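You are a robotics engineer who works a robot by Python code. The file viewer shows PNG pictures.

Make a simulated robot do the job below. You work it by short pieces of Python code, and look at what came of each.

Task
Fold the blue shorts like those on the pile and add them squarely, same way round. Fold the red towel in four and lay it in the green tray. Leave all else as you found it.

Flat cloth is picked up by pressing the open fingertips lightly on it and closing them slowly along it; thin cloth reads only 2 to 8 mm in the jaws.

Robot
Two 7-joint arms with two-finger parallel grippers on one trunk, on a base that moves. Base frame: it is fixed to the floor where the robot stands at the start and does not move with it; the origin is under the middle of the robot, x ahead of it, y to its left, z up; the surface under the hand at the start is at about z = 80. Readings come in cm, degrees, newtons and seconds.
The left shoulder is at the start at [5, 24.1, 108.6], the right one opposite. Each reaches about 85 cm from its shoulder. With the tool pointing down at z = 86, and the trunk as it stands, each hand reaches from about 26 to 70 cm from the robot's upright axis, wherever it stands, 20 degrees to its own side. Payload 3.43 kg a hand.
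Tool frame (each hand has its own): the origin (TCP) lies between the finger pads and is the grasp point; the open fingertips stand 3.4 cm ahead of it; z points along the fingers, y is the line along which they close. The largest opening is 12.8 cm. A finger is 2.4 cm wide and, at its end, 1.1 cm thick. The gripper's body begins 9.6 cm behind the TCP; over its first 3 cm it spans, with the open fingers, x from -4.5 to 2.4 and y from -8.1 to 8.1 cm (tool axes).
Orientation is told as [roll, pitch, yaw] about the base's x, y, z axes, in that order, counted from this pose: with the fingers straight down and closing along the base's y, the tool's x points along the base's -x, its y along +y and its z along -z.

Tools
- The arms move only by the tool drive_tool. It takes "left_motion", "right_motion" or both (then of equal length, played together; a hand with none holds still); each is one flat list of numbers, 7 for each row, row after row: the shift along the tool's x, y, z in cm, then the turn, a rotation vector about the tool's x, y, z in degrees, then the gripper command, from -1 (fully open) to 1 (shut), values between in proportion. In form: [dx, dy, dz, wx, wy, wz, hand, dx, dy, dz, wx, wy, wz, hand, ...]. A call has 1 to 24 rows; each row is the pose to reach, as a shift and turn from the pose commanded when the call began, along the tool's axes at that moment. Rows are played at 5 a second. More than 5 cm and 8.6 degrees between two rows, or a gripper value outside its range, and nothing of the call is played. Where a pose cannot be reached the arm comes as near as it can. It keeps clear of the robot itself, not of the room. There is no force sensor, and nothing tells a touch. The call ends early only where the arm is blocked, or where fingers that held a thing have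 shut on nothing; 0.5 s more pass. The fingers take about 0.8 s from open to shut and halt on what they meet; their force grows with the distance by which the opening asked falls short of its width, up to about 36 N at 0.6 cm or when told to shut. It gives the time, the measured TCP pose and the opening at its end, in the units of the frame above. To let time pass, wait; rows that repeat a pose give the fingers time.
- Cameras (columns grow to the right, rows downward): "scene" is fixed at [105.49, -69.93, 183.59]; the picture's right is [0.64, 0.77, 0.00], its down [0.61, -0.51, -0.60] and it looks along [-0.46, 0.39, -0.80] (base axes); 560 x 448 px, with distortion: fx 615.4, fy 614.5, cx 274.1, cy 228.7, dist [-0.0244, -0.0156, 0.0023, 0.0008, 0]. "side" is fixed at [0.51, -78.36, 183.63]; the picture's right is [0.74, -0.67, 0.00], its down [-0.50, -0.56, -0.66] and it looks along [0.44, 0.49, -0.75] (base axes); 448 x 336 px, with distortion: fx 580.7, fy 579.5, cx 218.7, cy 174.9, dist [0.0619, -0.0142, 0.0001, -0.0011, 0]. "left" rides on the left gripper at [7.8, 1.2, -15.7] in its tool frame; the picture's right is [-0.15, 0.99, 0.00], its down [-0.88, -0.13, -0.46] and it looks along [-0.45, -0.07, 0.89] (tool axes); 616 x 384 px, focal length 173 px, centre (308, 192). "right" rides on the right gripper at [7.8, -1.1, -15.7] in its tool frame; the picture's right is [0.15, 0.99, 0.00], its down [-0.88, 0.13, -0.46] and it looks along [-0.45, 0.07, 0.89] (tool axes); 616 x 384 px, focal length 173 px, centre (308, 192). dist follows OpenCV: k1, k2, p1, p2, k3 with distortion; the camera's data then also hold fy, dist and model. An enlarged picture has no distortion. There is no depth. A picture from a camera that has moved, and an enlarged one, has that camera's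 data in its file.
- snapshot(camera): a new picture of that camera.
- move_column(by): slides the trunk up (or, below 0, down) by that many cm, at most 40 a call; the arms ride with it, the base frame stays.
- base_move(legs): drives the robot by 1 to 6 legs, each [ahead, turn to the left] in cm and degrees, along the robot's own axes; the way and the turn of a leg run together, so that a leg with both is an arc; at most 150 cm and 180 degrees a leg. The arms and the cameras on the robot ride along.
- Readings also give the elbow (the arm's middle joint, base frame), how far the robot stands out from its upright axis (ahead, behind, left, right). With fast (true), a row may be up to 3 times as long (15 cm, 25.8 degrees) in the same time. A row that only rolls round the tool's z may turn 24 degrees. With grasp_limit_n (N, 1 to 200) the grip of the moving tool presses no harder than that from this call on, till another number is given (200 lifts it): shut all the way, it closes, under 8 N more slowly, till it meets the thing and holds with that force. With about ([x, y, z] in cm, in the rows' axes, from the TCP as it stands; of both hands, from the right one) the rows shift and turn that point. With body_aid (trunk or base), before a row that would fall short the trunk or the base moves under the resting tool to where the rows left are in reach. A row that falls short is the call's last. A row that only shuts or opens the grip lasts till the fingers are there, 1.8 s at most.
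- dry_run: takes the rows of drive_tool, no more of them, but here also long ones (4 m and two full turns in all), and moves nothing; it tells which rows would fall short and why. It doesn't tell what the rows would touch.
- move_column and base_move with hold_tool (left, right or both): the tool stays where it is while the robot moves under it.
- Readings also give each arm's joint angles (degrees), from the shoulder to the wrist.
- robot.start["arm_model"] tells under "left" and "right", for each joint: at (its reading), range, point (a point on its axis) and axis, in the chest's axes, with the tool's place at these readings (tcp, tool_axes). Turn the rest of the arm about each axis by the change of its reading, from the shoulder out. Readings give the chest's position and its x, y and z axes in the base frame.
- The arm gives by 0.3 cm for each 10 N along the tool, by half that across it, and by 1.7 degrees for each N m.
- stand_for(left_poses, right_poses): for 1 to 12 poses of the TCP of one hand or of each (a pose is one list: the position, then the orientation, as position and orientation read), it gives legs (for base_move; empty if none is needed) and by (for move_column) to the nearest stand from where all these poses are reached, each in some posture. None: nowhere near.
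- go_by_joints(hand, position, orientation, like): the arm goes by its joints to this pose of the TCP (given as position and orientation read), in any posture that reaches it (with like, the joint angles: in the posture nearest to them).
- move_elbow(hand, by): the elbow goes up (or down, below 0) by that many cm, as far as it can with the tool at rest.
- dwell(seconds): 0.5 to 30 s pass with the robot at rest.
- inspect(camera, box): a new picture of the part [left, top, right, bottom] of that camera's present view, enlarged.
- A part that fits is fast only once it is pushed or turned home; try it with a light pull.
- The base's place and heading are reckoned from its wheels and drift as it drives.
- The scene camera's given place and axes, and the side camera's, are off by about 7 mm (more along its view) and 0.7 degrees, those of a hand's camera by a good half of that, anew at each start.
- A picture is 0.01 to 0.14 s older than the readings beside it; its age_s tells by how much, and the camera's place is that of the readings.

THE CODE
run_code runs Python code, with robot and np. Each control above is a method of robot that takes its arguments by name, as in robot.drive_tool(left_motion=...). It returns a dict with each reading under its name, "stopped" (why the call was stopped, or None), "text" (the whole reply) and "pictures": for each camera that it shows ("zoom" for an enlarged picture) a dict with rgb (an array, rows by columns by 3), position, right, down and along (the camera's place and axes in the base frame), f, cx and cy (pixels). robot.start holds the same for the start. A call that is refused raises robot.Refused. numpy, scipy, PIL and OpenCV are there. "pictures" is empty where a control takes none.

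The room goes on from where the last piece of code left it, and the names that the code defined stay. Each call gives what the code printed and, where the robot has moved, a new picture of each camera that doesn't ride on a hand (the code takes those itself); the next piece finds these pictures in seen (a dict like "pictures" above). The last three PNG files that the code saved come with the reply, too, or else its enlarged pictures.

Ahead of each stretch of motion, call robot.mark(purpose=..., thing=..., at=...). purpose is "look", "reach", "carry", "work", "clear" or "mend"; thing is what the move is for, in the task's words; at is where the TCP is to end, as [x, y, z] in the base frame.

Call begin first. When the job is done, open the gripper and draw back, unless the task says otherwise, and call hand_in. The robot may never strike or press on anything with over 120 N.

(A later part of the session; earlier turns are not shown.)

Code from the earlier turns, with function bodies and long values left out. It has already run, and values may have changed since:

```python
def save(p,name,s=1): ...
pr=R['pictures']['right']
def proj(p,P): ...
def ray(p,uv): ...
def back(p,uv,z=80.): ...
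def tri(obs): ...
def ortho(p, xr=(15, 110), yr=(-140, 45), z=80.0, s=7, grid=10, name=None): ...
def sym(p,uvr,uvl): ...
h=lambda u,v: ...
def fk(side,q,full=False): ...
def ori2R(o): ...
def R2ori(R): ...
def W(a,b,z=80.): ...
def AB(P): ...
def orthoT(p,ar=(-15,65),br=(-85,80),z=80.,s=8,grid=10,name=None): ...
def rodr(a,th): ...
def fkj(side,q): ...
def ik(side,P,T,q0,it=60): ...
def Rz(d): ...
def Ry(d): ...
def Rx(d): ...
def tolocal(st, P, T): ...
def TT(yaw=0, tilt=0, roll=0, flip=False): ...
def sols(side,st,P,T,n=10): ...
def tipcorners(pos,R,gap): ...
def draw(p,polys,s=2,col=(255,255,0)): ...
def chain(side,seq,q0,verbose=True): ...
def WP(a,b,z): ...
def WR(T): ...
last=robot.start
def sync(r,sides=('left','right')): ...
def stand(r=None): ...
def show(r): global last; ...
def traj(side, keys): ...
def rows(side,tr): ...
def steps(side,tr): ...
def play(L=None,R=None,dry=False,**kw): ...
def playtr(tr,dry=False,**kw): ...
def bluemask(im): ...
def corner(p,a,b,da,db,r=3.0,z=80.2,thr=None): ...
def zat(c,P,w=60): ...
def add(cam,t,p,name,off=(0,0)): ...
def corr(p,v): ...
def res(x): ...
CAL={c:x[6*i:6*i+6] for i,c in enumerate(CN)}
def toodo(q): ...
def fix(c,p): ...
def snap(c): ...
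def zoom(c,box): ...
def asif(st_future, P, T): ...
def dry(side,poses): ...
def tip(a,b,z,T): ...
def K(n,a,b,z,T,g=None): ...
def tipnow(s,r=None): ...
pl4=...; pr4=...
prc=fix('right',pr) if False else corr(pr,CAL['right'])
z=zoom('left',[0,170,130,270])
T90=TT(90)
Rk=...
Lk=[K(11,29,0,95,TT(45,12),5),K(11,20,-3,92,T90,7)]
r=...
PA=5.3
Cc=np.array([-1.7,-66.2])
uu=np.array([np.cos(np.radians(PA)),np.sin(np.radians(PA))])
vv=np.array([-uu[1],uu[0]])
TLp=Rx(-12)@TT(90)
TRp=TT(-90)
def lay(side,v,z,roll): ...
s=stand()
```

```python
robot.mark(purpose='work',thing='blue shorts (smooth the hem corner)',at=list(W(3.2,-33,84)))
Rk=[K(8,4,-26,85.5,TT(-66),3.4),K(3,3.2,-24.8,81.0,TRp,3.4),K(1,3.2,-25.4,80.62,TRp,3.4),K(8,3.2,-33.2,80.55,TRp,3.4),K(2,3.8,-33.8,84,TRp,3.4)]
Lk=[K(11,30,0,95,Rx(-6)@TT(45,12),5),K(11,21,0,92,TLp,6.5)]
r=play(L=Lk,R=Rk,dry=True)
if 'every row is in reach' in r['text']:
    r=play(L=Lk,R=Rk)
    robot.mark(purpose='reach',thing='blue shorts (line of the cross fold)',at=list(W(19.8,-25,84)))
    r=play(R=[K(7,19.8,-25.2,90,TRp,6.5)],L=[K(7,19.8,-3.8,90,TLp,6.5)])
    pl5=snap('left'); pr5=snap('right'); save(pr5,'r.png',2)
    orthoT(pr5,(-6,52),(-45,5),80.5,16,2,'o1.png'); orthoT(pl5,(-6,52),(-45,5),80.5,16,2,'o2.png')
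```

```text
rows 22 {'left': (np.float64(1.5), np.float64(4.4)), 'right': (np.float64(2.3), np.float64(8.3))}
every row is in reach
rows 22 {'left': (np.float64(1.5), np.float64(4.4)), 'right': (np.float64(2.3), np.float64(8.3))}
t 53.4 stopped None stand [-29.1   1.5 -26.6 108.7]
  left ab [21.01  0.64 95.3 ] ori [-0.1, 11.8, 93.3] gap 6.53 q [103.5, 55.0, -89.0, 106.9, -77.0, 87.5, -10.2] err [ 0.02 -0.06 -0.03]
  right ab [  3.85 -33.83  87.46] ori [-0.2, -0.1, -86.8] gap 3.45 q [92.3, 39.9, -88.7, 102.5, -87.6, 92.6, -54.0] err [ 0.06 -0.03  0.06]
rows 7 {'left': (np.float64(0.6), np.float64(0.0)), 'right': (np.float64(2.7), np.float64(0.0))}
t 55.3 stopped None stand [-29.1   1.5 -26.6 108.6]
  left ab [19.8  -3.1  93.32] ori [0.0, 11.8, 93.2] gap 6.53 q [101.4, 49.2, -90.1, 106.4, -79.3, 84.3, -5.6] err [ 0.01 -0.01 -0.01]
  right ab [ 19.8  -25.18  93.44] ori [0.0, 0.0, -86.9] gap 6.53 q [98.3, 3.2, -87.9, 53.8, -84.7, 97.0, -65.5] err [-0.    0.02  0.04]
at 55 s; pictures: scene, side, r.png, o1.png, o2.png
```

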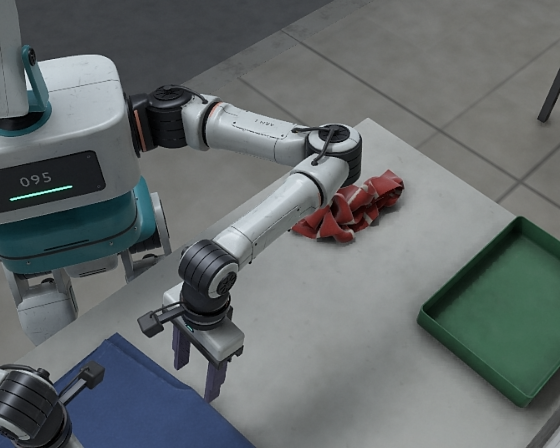

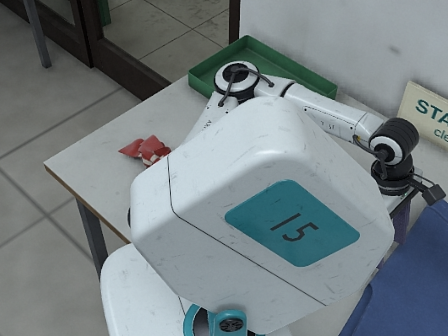

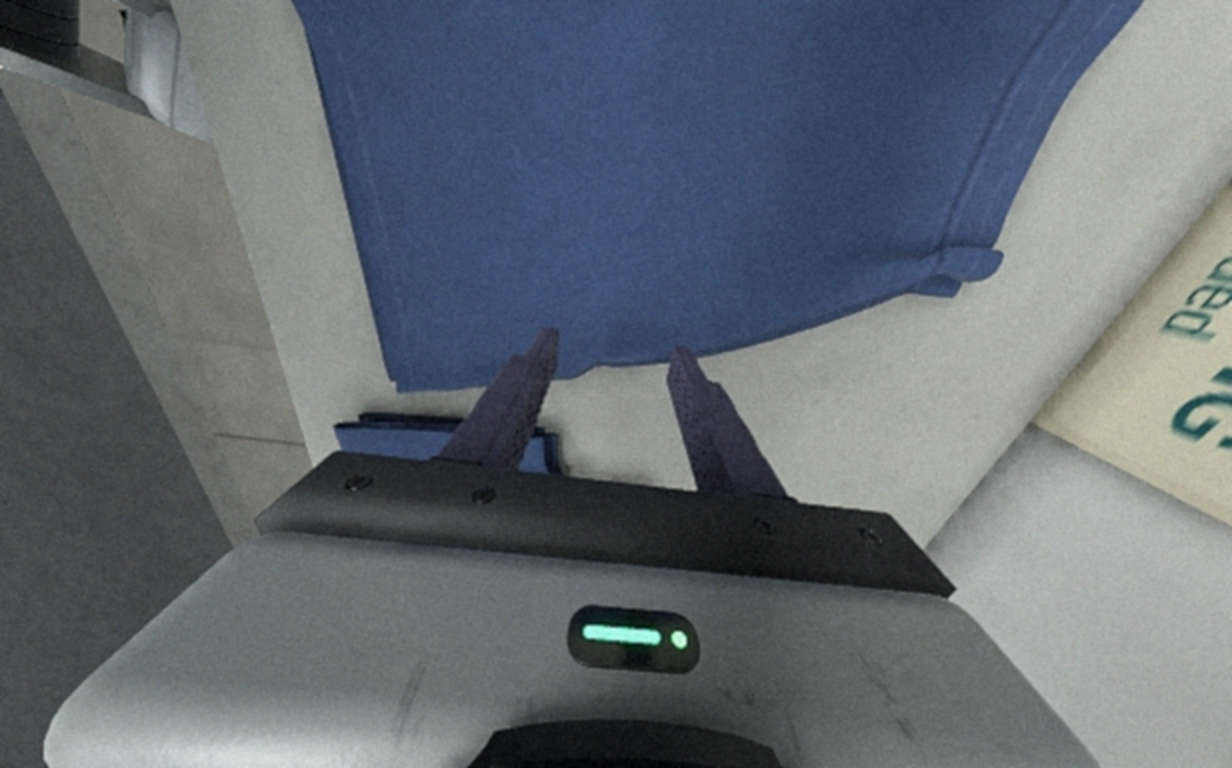

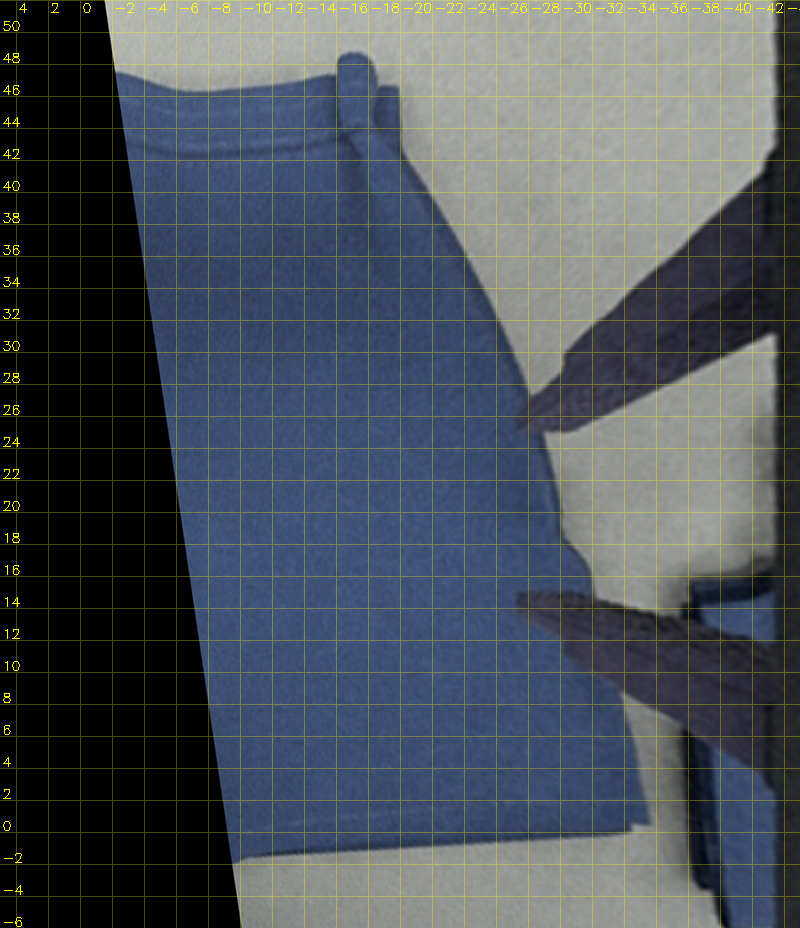

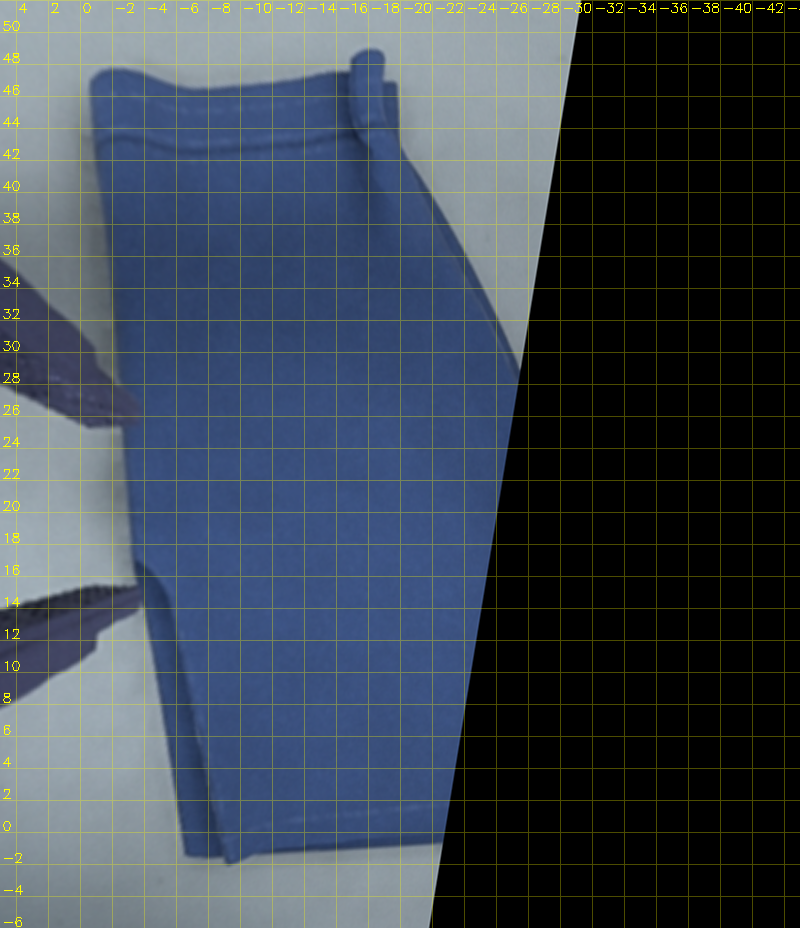

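```python
GA=4.5
TLp=Rx(-14)@TT(90); TLg=Rz(GA)@TLp; TRg=Rz(GA)@TRp
Lk=[K(5,19.2,-7.4,82.2,TLg,6.5),K(3,19.2,-7.4,80.5,TLg,6.5),K(1,19.2,-7.4,80.5,TLg,6.5),K(9,19.2,-7.4,80.5,TLg,1.6),K(1,19.2,-7.4,80.5,TLg,0),K(2,19.2,-7.4,80.55,TLg,0)]
Rk=[K(5,20.6,-26.4,82.0,TRg,6.5),K(3,20.6,-26.4,80.2,TRg,6.5),K(1,20.6,-26.4,80.2,TRg,6.5),K(9,20.6,-26.4,80.2,TRg,1.6),K(1,20.6,-26.4,80.2,TRg,0),K(2,20.6,-26.4,80.25,TRg,0)]
r=play(L=Lk,R=Rk,dry=True)
if 'every row is in reach' in r['text']:
    r=play(L=Lk,R=Rk)
    pl6=snap('left'); pr6=snap('right'); save(pr6,'r.png',2); save(pl6,'l.png',2)
    z=zat('scene',W(19,-7,81),110); save(z,'z1.png',1.5)
```

```text
rows 21 {'left': (np.float64(2.4), np.float64(1.0)), 'right': (np.float64(2.2), np.float64(0.9))}
every row is in reach
rows 21 {'left': (np.float64(2.4), np.float64(1.0)), 'right': (np.float64(2.2), np.float64(0.9))}
t 67.3 stopped None stand [-29.1   1.5 -26.6 108.7]
  left ab [19.16 -6.64 84.01] ori [-0.1, 13.8, 97.6] gap 0.35 q [92.0, 44.9, -95.8, 106.8, -90.7, 71.6, 3.1] err [ 0.03 -0.06  0.16]
  right ab [ 20.59 -26.32  83.91] ori [0.2, -0.2, -82.3] gap 0.6 q [89.6, 3.5, -91.9, 52.9, -89.4, 88.1, -71.8] err [-0.01  0.08  0.26]
at 67 s; pictures: scene, side, r.png, l.png, z1.png
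```

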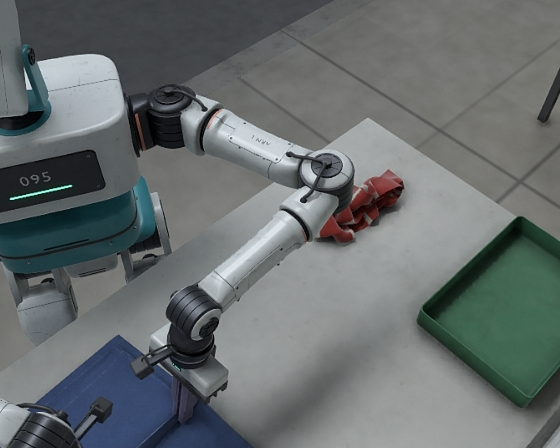

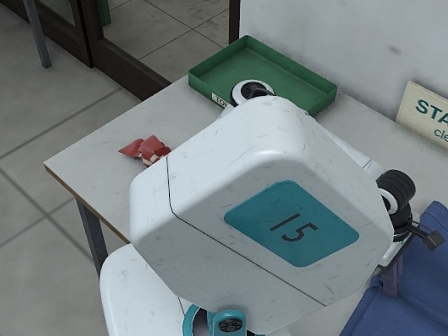

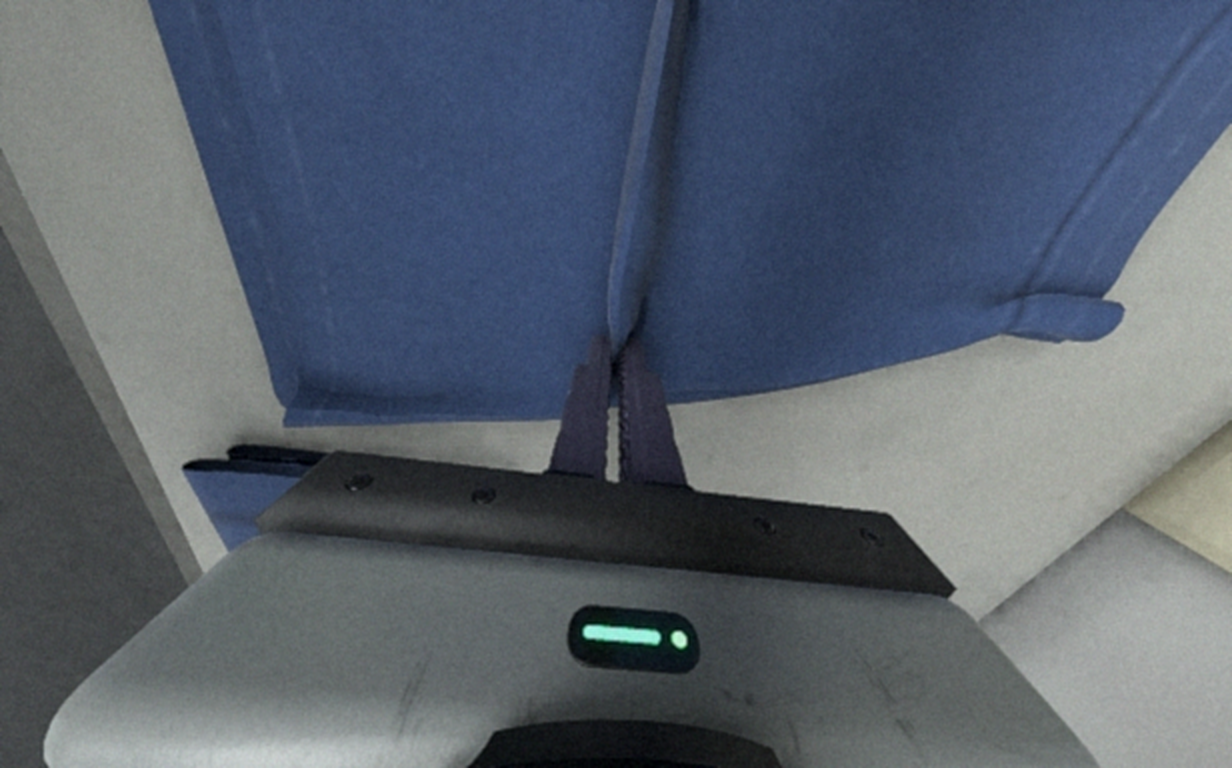

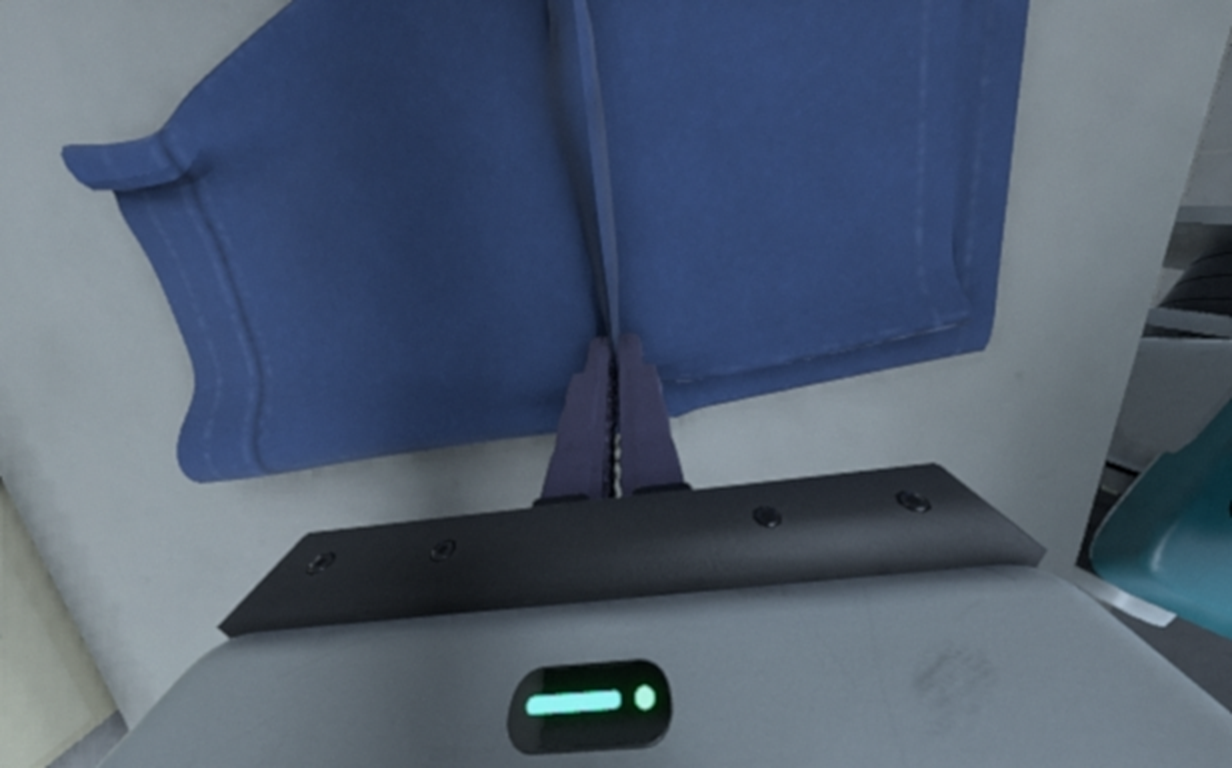

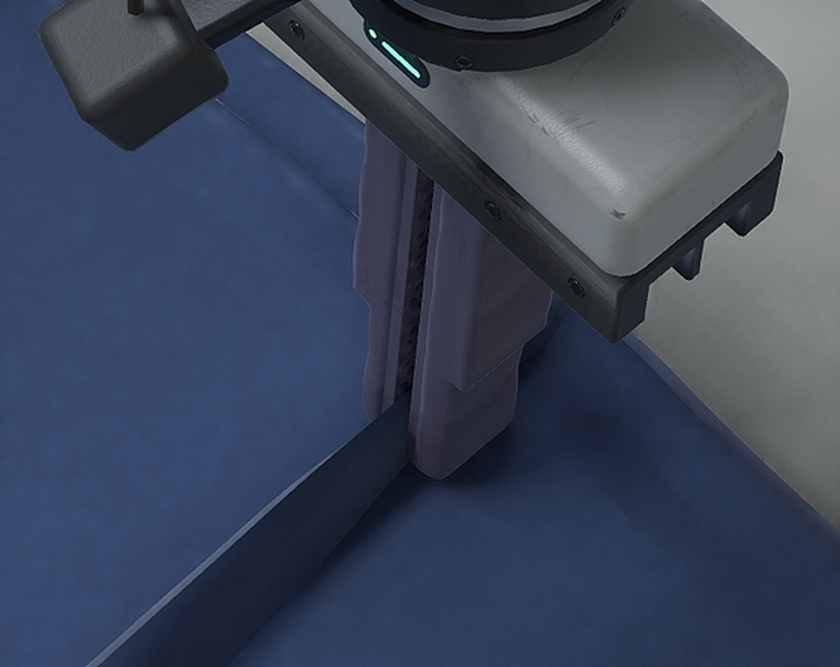

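```python
print(r['text'])
orthoT(pr6,(-6,52),(-42,3),80.5,16,2,'o1.png'); orthoT(pl6,(-6,52),(-42,3),80.5,16,2,'o2.png')
z=zoom('right',[240,100,380,230]); save(z,'z1.png',1.8)
```

```text
time: 67.3
left_position: [65.18, -57.43, 84.01]
left_orientation: [-0.1, 13.8, 97.6]
left_finger_gap: 0.35
left_joint angles: [92.0, 44.9, -95.8, 106.8, -90.7, 71.6, 3.1]
left_elbow: [60.0, -22.2, 109.3]
right_position: [67.64, -77.01, 83.91]
right_orientation: [0.2, -0.2, -82.3]
right_finger_gap: 0.6
right_joint angles: [89.6, 3.5, -91.9, 52.9, -89.4, 88.1, -71.8]
right_elbow: [39.8, -88.2, 108.4]
left joints allow a turn about the tool's z of: [170.0, -170.0]
right joints allow a turn about the tool's z of: [240.0, -100.0]
trunk travel left (down, up): [-25.8, 14.3]
robot x, y, heading: [16.52, -51.8, -23.6]
stands out: [64.0, 28.0, 51.0, 30.0]
chest position: [16.21, -51.81, 108.69]
chest axes: [[0.9171, -0.3986, 0.0007], [0.3986, 0.9171, 0.0], [-0.0006, 0.0003, 1.0]]
at 67 s; pictures: o1.png, o2.png, z1.png
```

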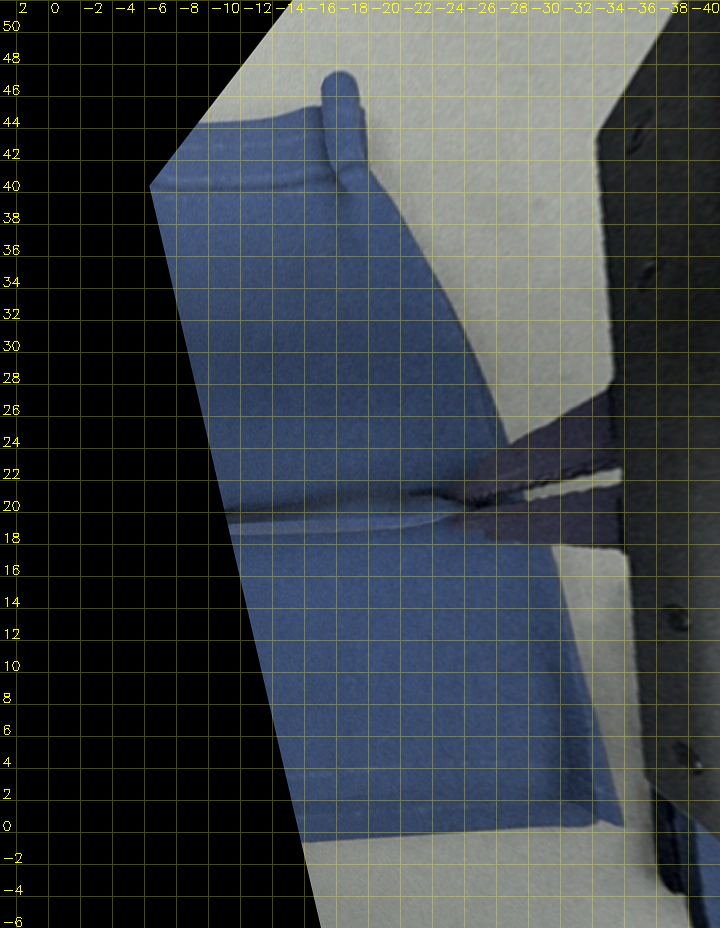

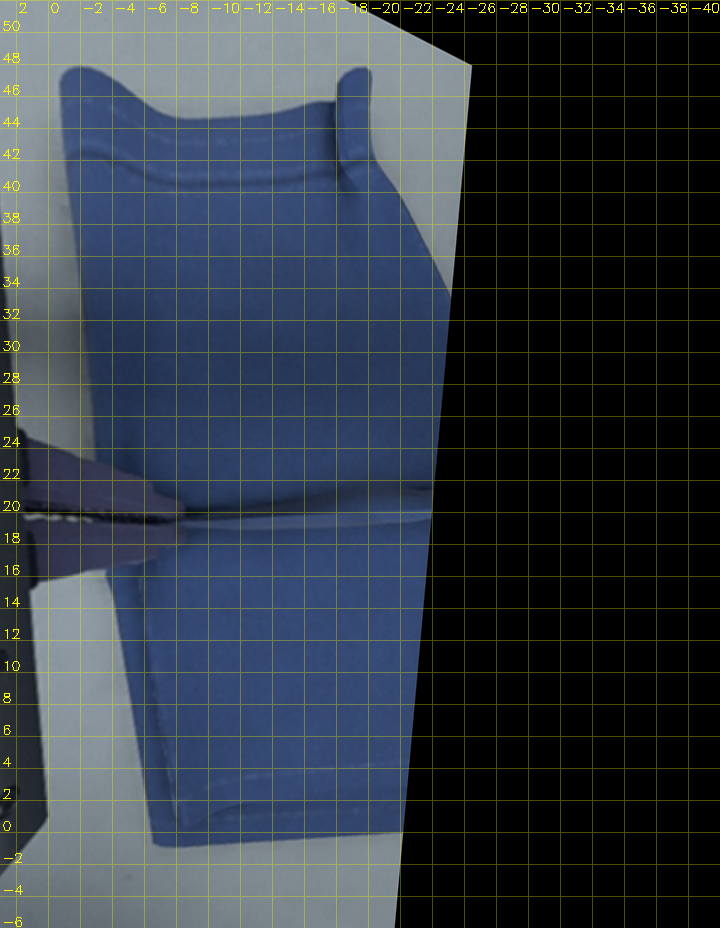

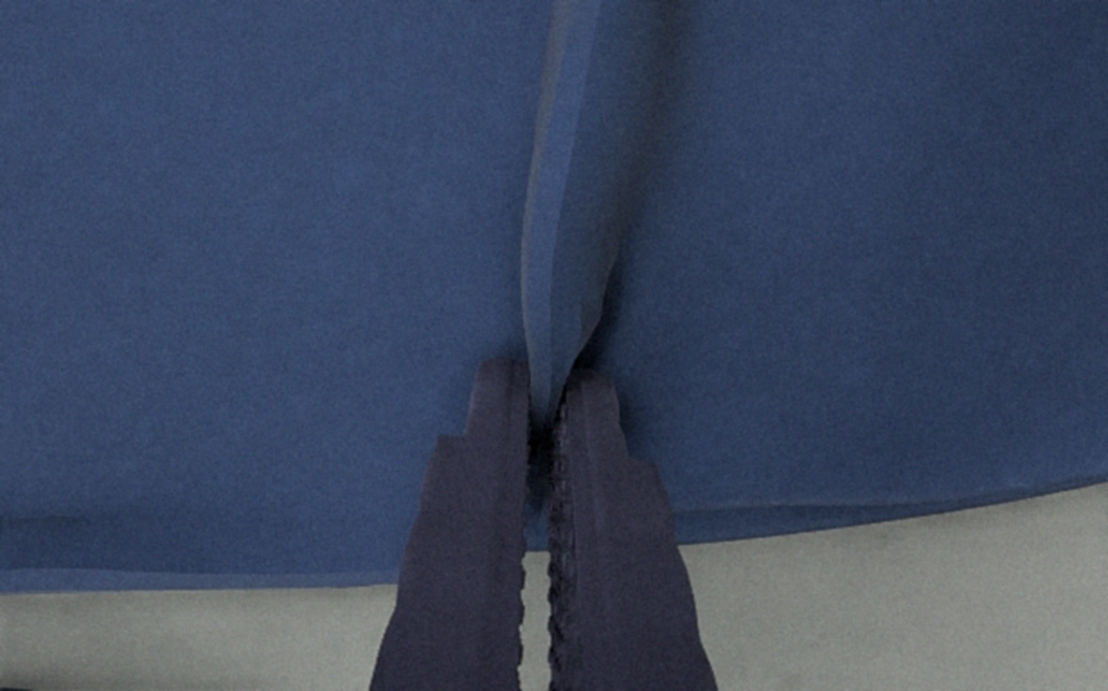

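```python
robot.mark(purpose='work',thing='blue shorts (lift by the line of the cross fold)',at=list(W(20.6,-26.4,90)))
TLg2=Rz(GA)@Rx(-18)@TT(90)
r=play(L=[K(6,19.2,-7.4,86.5,TLg2,0)],R=[K(6,20.6,-26.4,86.3,TRg,0)])
pl7=snap('left'); pr7=snap('right'); save(pr7,'r.png',2); save(pl7,'l.png',2)
z=zoom('scene',[0,320,260,448]); save(z,'z1.png',2)
```

```text
rows 6 {'left': (np.float64(1.0), np.float64(0.7)), 'right': (np.float64(1.0), np.float64(0.0))}
t 68.8 stopped None stand [-29.1   1.5 -26.6 108.7]
  left ab [19.06 -6.35 89.68] ori [0.1, 17.9, 97.7] gap 0.35 q [97.2, 48.6, -92.5, 109.6, -85.1, 73.2, 2.1] err [-0.05  0.   -0.05]
  right ab [ 20.58 -26.36  89.72] ori [0.0, -0.2, -82.3] gap 0.53 q [94.9, 3.1, -89.6, 51.9, -86.8, 93.7, -72.3] err [-0.02  0.04  0.02]
at 69 s; pictures: scene, side, r.png, l.png, z1.png
```

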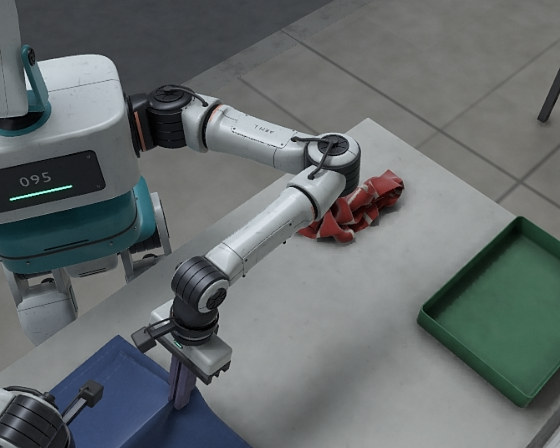

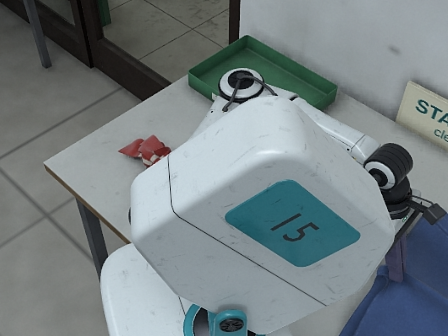

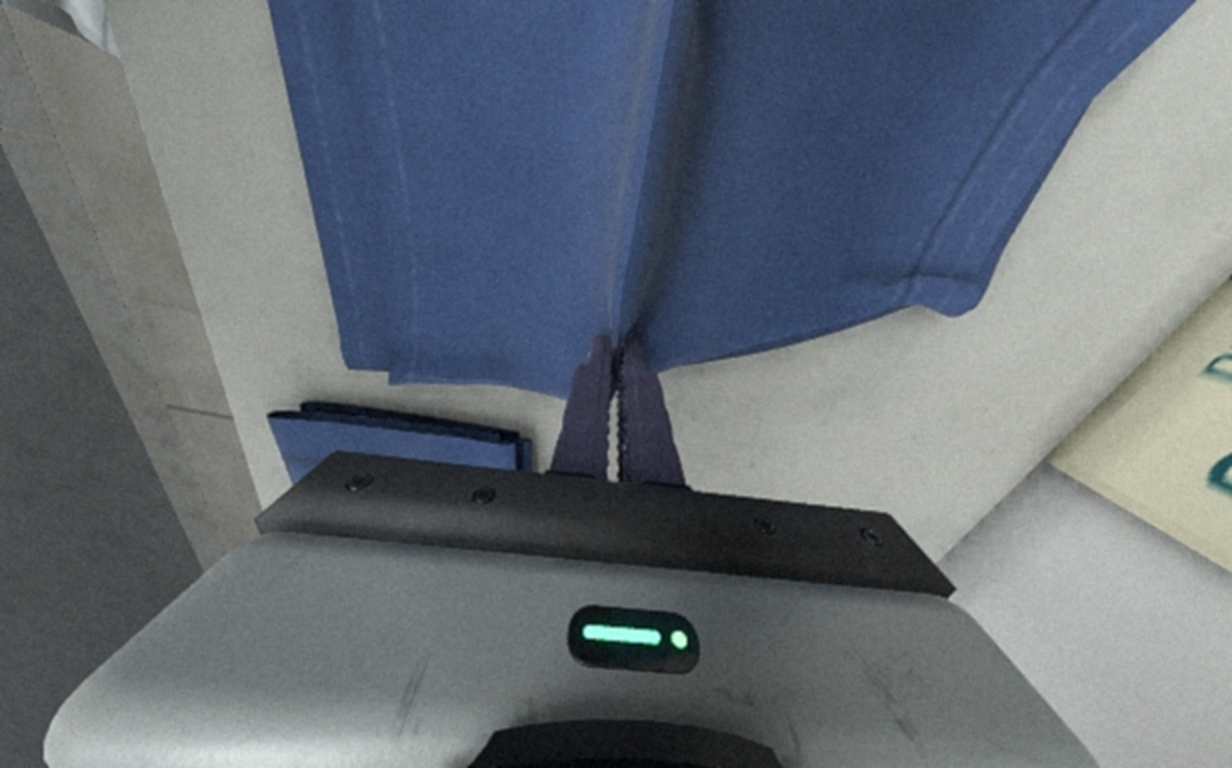

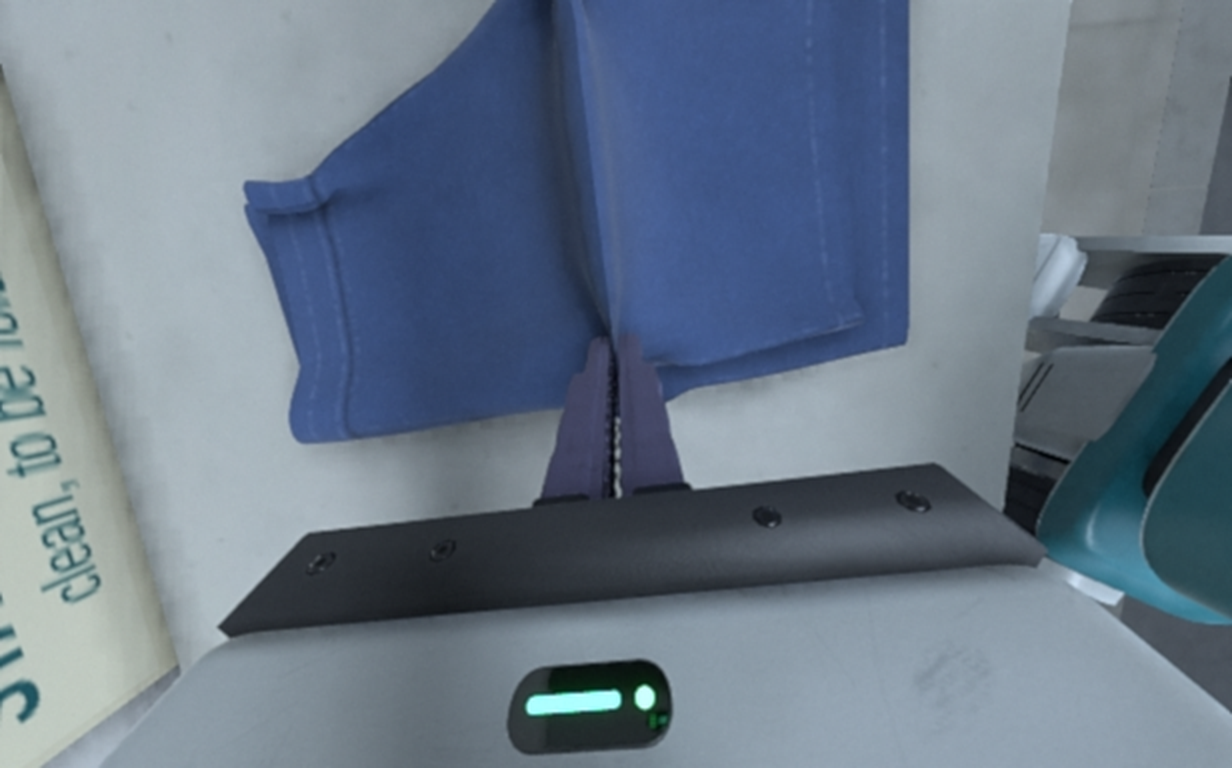

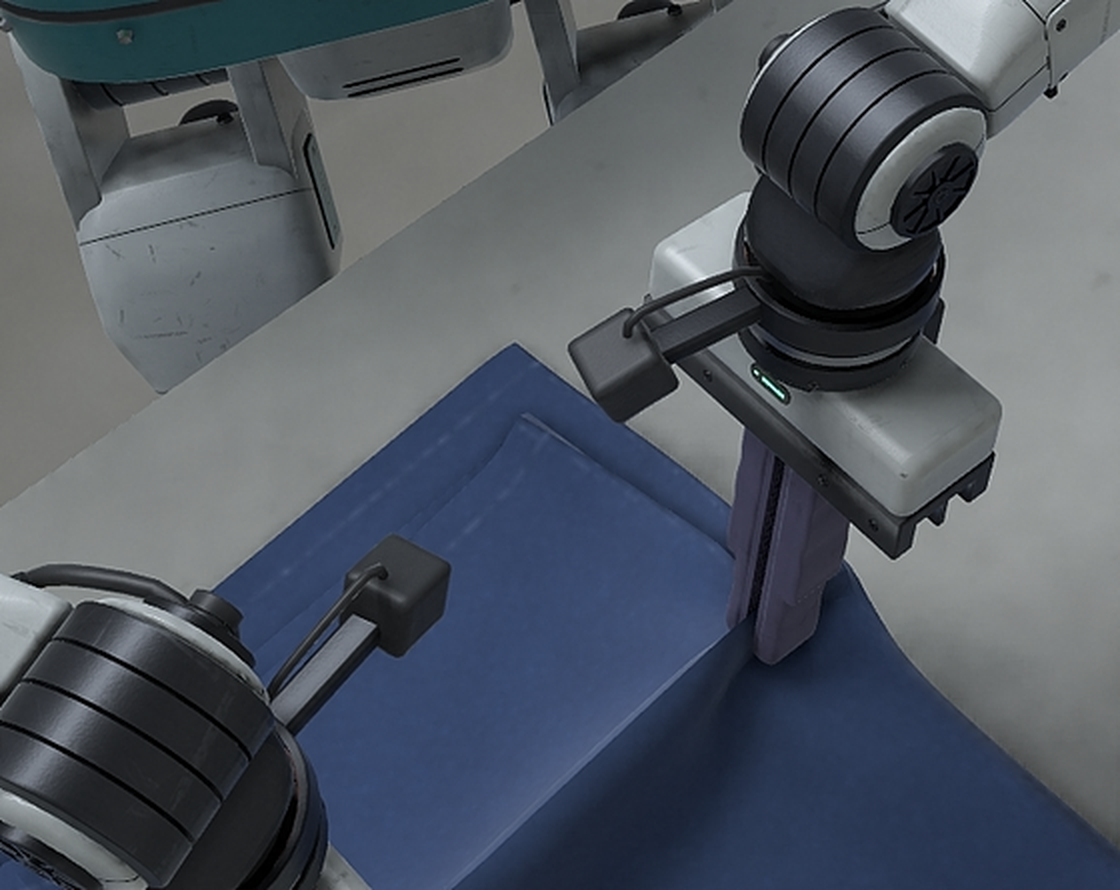

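```python
robot.mark(purpose='mend',thing='blue shorts (lay the upper leg back flat)',at=list(W(20.6,-26.4,84)))
Lk=[K(7,19.1,-7.3,80.7,TLg2,0),K(1,19.1,-7.3,80.62,TLg2,1.3),K(9,19.1,-7.3,80.62,TLg2,7.0),K(2,19.1,-7.3,80.66,TLg2,7.0),K(4,19.1,-5.5,88,TLg2,7.0)]
Rk=[K(7,20.5,-26.4,80.4,TRg,0),K(1,20.5,-26.4,80.3,TRg,1.3),K(9,20.5,-26.4,80.3,TRg,7.0),K(2,20.5,-26.4,80.35,TRg,7.0),K(4,20.5,-27,88,TRg,7.0)]
r=play(L=Lk,R=Rk)
pl8=snap('left'); pr8=snap('right'); save(pr8,'r.png',2)
orthoT(pr8,(-6,52),(-42,3),80.5,16,2,'o1.png'); orthoT(pl8,(-6,52),(-42,3),80.5,16,2,'o2.png')
```

```text
rows 23 {'left': (np.float64(2.9), np.float64(0.0)), 'right': (np.float64(3.0), np.float64(0.0))}
t 74.4 stopped None stand [-29.1   1.5 -26.6 108.7]
  left ab [19.04 -4.42 91.26] ori [0.0, 18.3, 97.3] gap 7.02 q [98.9, 52.3, -91.4, 111.7, -83.0, 74.9, 0.3] err [0.03 0.03 0.03]
  right ab [ 20.49 -27.01  91.48] ori [0.2, -0.1, -82.6] gap 6.97 q [96.4, 3.8, -88.7, 51.7, -86.1, 95.1, -72.8] err [-0.   -0.01  0.08]
at 74 s; pictures: scene, side, r.png, o1.png, o2.png
```

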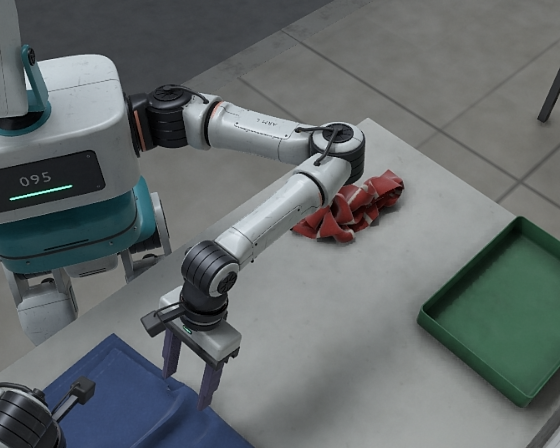

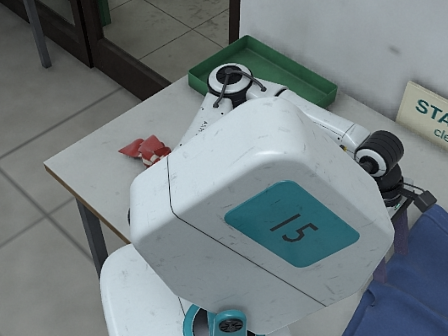

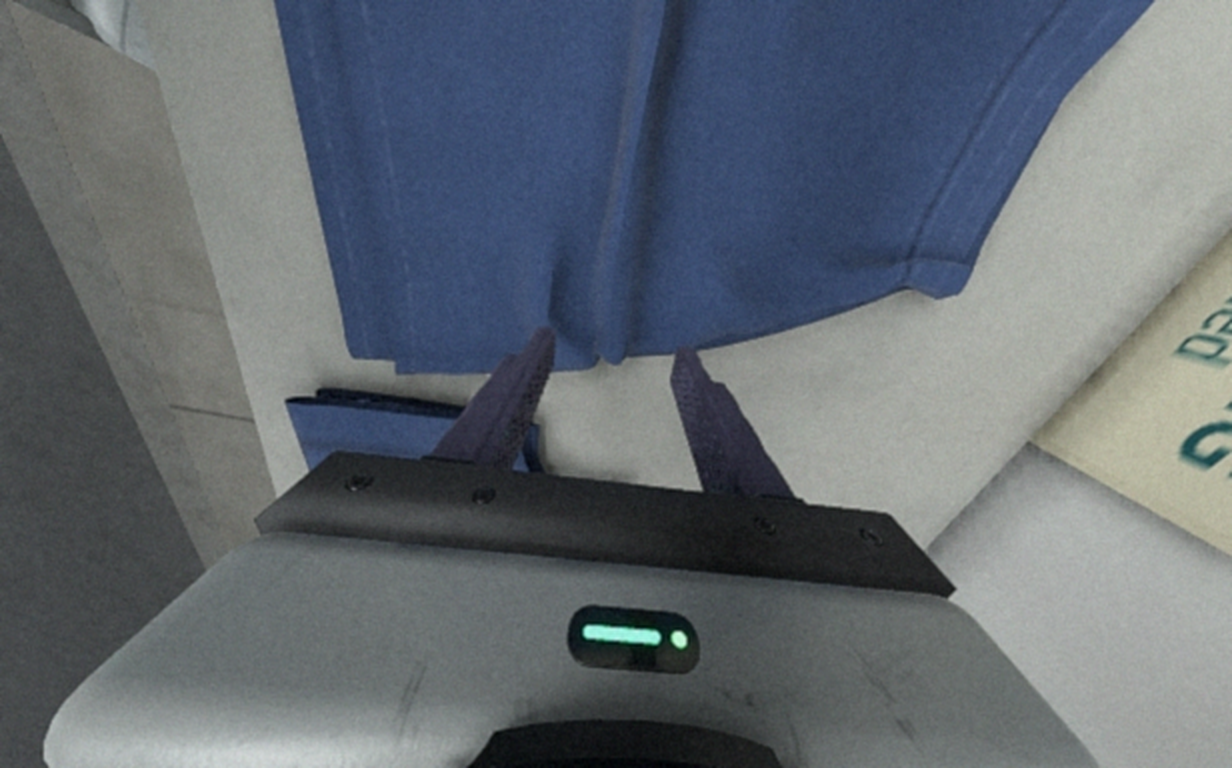

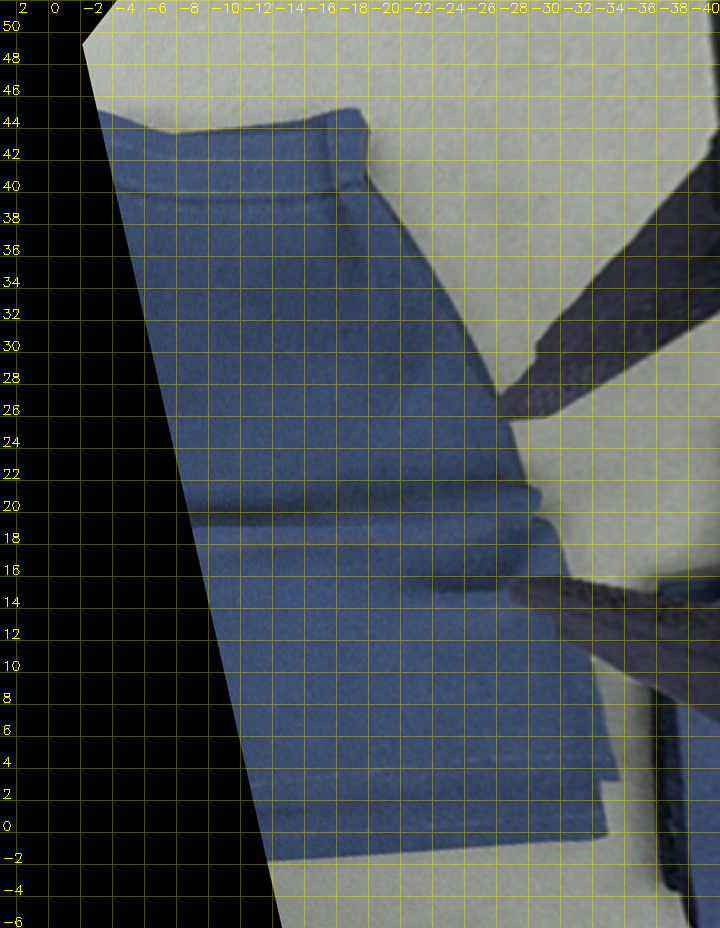

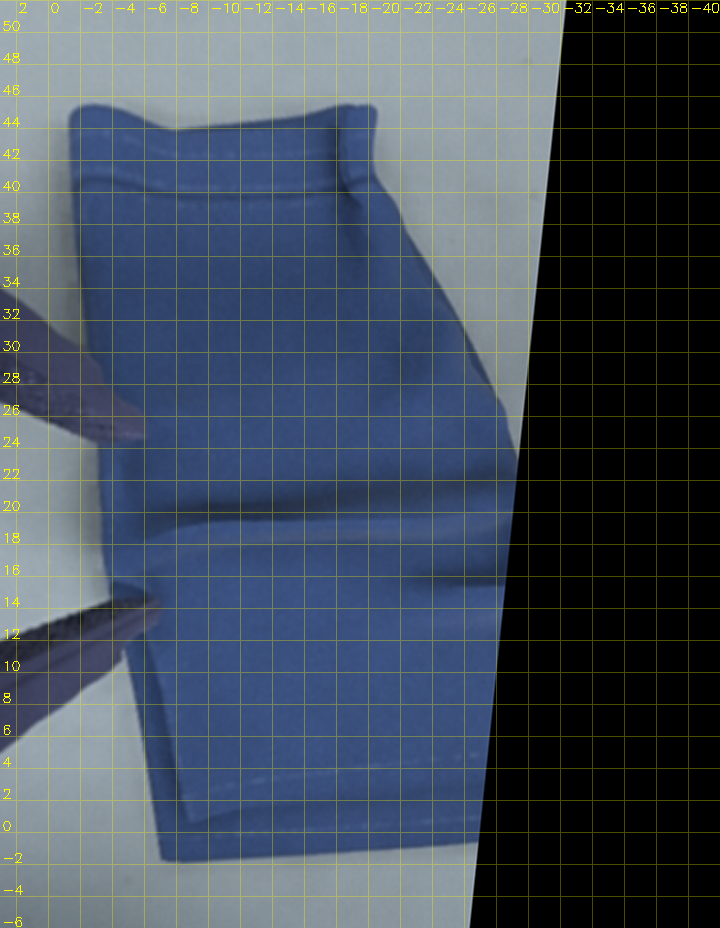

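```python
GA=4.7
TDL=TT(-10,35,-9); TDR=TT(10,35,9,flip=True)
def TD(side,head,dt=0): return Rz(head)@Ry(-dt)@(TDL if side=='left' else TDR)
def tcp(ab,z,T): return np.r_[ab,z]-3.4*T[:,2],T
def layD(side,v,z,dt,uo=(3.6,15.6)):
    return tcp(Cc+uo[side=='right']*uu+v*vv,z,TD(side,90+PA,dt))
s=stand(); s1=(s[0],s[1],-12,s[3]); s1u=(s[0],s[1],-12,s[3]+14)
for a0,b0,th in[(-32,-68,0),(-32,-76,12),(-32,-82,25)]:
    s3=(a0,b0,th,s[3]+14); s3d=(a0,b0,th,s[3]); print('=====',s3)
    for side,b in(('left',-4.5),('right',-16.8)):
        chain(side,[(s1,*tcp((42.4,b),81.1,TD(side,GA))),(s1,*tcp((26,b),115,TD(side,GA,30))),(s3,*layD(side,22,130,30)),(s3,*layD(side,0,109,5)),(s3,*layD(side,14,102,5)),(s3,*layD(side,24.5,84,10)),(s3d,*layD(side,24.5,84,10))],last[side+'_joint angles'])
zl=zoom('left',[125,75,205,245]); save(zl,'z1.png',1.8)
zr=zoom('right',[440,95,520,165]); save(zr,'z2.png',1.8)
```

```text
===== (-32, -68, 0, 122.66)
left -12 [40. -4. 84.] loc [ 69.   9. -25.] err 0.0 [  93.   18. -107.   71. -115.   53. -104.] elb [35. 32.  1.] wr [55. 10. -6.] d 52.0
left -12 [ 23.  -4. 116.] loc [52.  5.  8.] err 0.0 [ 130.   23.  -96.  114. -119.   88.  -83.] elb [28. 34. 19.] wr [31.  5. 17.] d 36.5
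left 0 [ -1. -47. 131.] loc [31. 21.  9.] err 0.9 [ 168.   -1. -129.  110.  -53.  113.  -38.] elb [13. 22. 30.] wr [28. -0. 18.] d 38.1
left 0 [  1. -68. 112.] loc [ 33.  -0. -11.] err 0.0 [ 135.  -21. -113.   87.  -52.  101.   -6.] elb [26. 11. 19.] wr [ 29. -15.   6.] d 46.9
left 0 [  0. -54. 105.] loc [ 32.  14. -18.] err 0.0 [ 134.   -5. -125.  119.  -62.   84.    5.] elb [28. 20. 21.] wr [28. -1. -1.] d 34.5
left 0 [ -1. -44.  86.] loc [ 31.  24. -36.] err 0.0 [ 100.    0. -145.  119.  -97.   83.   23.] elb [36. 23.  4.] wr [ 27.   7. -20.] d 34.4
left 0 [ -1. -44.  86.] loc [ 31.  24. -22.] err 0.0 [ 122.   10. -132.  132.  -81.   91.   13.] elb [32. 28. 15.] wr [27.  7. -6.] d 28.6
right -12 [ 41. -18.  84.] loc [ 72.  -4. -25.] err 0.0 [ 82.  13. -85.  48. -95.  49.  10.] elb [ 35. -29.  -4.] wr [ 61. -13.  -6.] d 57.3
right -12 [ 23. -18. 116.] loc [55. -8.  8.] err 0.0 [ 108.   47.  -77.  115. -113.   58.   51.] elb [ 26. -46.   7.] wr [ 37. -19.  17.] d 36.3
right 0 [ 13. -46. 131.] loc [45. 22.  9.] err 0.0 [ 98.  -6. -60.  51. -52.  73. -46.] elb [ 35. -19.   5.] wr [52.  2. 18.] d 56.8
right 0 [ 15. -67. 112.] loc [ 47.   1. -11.] err 0.0 [ 86.  24. -72.  77. -60.  84. -48.] elb [ 34. -35.  -1.] wr [ 53. -13.   6.] d 50.1
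right 0 [ 14. -53. 105.] loc [ 46.  15. -18.] err 0.0 [ 82.   4. -78.  66. -67.  73. -46.] elb [ 36. -24.  -4.] wr [52.  1. -1.] d 53.3
right 0 [ 13. -43.  86.] loc [ 45.  25. -36.] err 0.3 [ 66. -21. -90.  26. -59.  60. -75.] elb [ 31. -11. -11.] wr [ 51.   9. -20.] d 60.3
right 0 [ 13. -43.  86.] loc [ 45.  25. -22.] err 0.0 [ 81. -13. -88.  46. -57.  62. -56.] elb [ 34. -15.  -4.] wr [51. 10. -6.] d 57.6
===== (-32, -76, 12, 122.66)
left -12 [40. -4. 84.] loc [ 69.   9. -25.] err 0.0 [  93.   18. -107.   71. -115.   53. -104.] elb [35. 32.  1.] wr [55. 10. -6.] d 52.0
left -12 [ 23.  -4. 116.] loc [52.  5.  8.] err 0.0 [ 130.   23.  -96.  114. -119.   88.  -83.] elb [28. 34. 19.] wr [31.  5. 17.] d 36.5
left 12 [ -1. -47. 131.] loc [37. 22.  9.] err 0.0 [ 163.    7. -125.  112.  -68.  112.  -44.] elb [15. 26. 29.] wr [29.  2. 18.] d 37.6
left 12 [  1. -68. 112.] loc [ 34.   1. -11.] err 0.0 [ 143.  -20. -116.   95.  -53.   92.  -15.] elb [23. 12. 22.] wr [ 27. -13.   6.] d 44.0
left 12 [  0. -54. 105.] loc [ 36.  15. -18.] err 0.0 [ 141.   -7. -131.  121.  -67.   74.   -7.] elb [25. 19. 23.] wr [29.  1. -1.] d 33.5
left 12 [ -1. -44.  86.] loc [ 37.  25. -36.] err 0.0 [  98.    9. -143.  117. -111.   88.    9.] elb [36. 28.  3.] wr [ 30.   9. -20.] d 35.3
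left 12 [ -1. -44.  86.] loc [ 37.  25. -22.] err 0.0 [ 120.   17. -132.  130.  -96.   94.   -1.] elb [32. 32. 14.] wr [30.  9. -6.] d 29.6
right -12 [ 41. -18.  84.] loc [ 72.  -4. -25.] err 0.0 [ 82.  13. -85.  48. -95.  49.  10.] elb [ 35. -29.  -4.] wr [ 61. -13.  -6.] d 57.3
right -12 [ 23. -18. 116.] loc [55. -8.  8.] err 0.0 [ 108.   47.  -77.  115. -113.   58.   51.] elb [ 26. -46.   7.] wr [ 37. -19.  17.] d 36.3
right 12 [ 13. -46. 131.] loc [50. 20.  9.] err 0.0 [ 98.  -1. -62.  54. -57.  66. -39.] elb [ 36. -22.   5.] wr [53. -1. 18.] d 56.3
right 12 [ 15. -67. 112.] loc [ 48.  -1. -11.] err 0.0 [ 86.  31. -72.  86. -63.  77. -37.] elb [ 33. -38.  -1.] wr [ 51. -16.   6.] d 47.3
right 12 [ 14. -53. 105.] loc [ 49.  13. -18.] err 0.0 [ 82.   9. -79.  69. -70.  67. -37.] elb [ 36. -27.  -4.] wr [53. -2. -1.] d 52.6
right 12 [ 13. -43.  86.] loc [ 51.  23. -36.] err 0.3 [ 67. -19. -90.  22. -57.  55. -71.] elb [ 31. -12. -11.] wr [ 53.   6. -20.] d 60.6
right 12 [ 13. -43.  86.] loc [ 51.  23. -22.] err 0.0 [ 83. -10. -90.  44. -57.  57. -51.] elb [ 35. -17.  -4.] wr [54.  6. -6.] d 58.0
===== (-32, -82, 25, 122.66)
left -12 [40. -4. 84.] loc [ 69.   9. -25.] err 0.0 [  93.   18. -107.   71. -115.   53. -104.] elb [35. 32.  1.] wr [55. 10. -6.] d 52.0
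left -12 [ 23.  -4. 116.] loc [52.  5.  8.] err 0.0 [ 130.   23.  -96.  114. -119.   88.  -83.] elb [28. 34. 19.] wr [31.  5. 17.] d 36.5
left 25 [ -1. -47. 131.] loc [43. 18.  9.] err 0.0 [ 151.    9. -117.  107.  -84.  112.  -52.] elb [21. 27. 27.] wr [31.  1. 18.] d 39.6
left 25 [  1. -68. 112.] loc [ 36.  -1. -11.] err 0.0 [ 133.  -17. -107.   96.  -69.   98.  -18.] elb [27. 13. 19.] wr [ 26. -14.   6.] d 43.7
left 25 [  0. -54. 105.] loc [ 41.  12. -18.] err 0.0 [ 128.    0. -124.  116.  -85.   85.  -15.] elb [30. 23. 18.] wr [31. -1. -1.] d 35.6
left 25 [ -1. -44.  86.] loc [ 44.  21. -36.] err 0.0 [ 100.    6. -143.  109. -117.   83.   -6.] elb [36. 26.  4.] wr [ 34.   8. -20.] d 38.7
left 25 [ -1. -44.  86.] loc [ 44.  21. -22.] err 0.0 [ 120.   13. -133.  121. -104.   87.  -16.] elb [32. 30. 14.] wr [34.  8. -6.] d 33.6
right -12 [ 41. -18.  84.] loc [ 72.  -4. -25.] err 0.0 [ 82.  13. -85.  48. -95.  49.  10.] elb [ 35. -29.  -4.] wr [ 61. -13.  -6.] d 57.3
right -12 [ 23. -18. 116.] loc [55. -8.  8.] err 0.0 [ 108.   47.  -77.  115. -113.   58.   51.] elb [ 26. -46.   7.] wr [ 37. -19.  17.] d 36.3
right 25 [ 13. -46. 131.] loc [56. 14.  9.] err 0.0 [ 97.   9. -64.  60. -62.  60. -31.] elb [ 36. -27.   5.] wr [54. -8. 18.] d 54.7
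right 25 [ 15. -67. 112.] loc [ 49.  -6. -11.] err 0.0 [ 86.  42. -73.  95. -66.  71. -27.] elb [ 29. -43.  -1.] wr [ 49. -22.   6.] d 44.3
right 25 [ 14. -53. 105.] loc [ 54.   7. -18.] err 0.0 [ 82.  18. -79.  75. -73.  62. -28.] elb [ 35. -32.  -4.] wr [54. -9. -1.] d 50.9
right 25 [ 13. -43.  86.] loc [ 57.  17. -36.] err 0.0 [ 65. -10. -77.  27. -71.  52. -62.] elb [ 33. -17. -12.] wr [ 56.  -0. -20.] d 60.2
right 25 [ 13. -43.  86.] loc [ 57.  17. -22.] err 0.0 [ 78.  -1. -78.  50. -73.  57. -40.] elb [ 35. -22.  -6.] wr [57. -0. -6.] d 57.1
at 74 s; pictures: z1.png, z2.png
```

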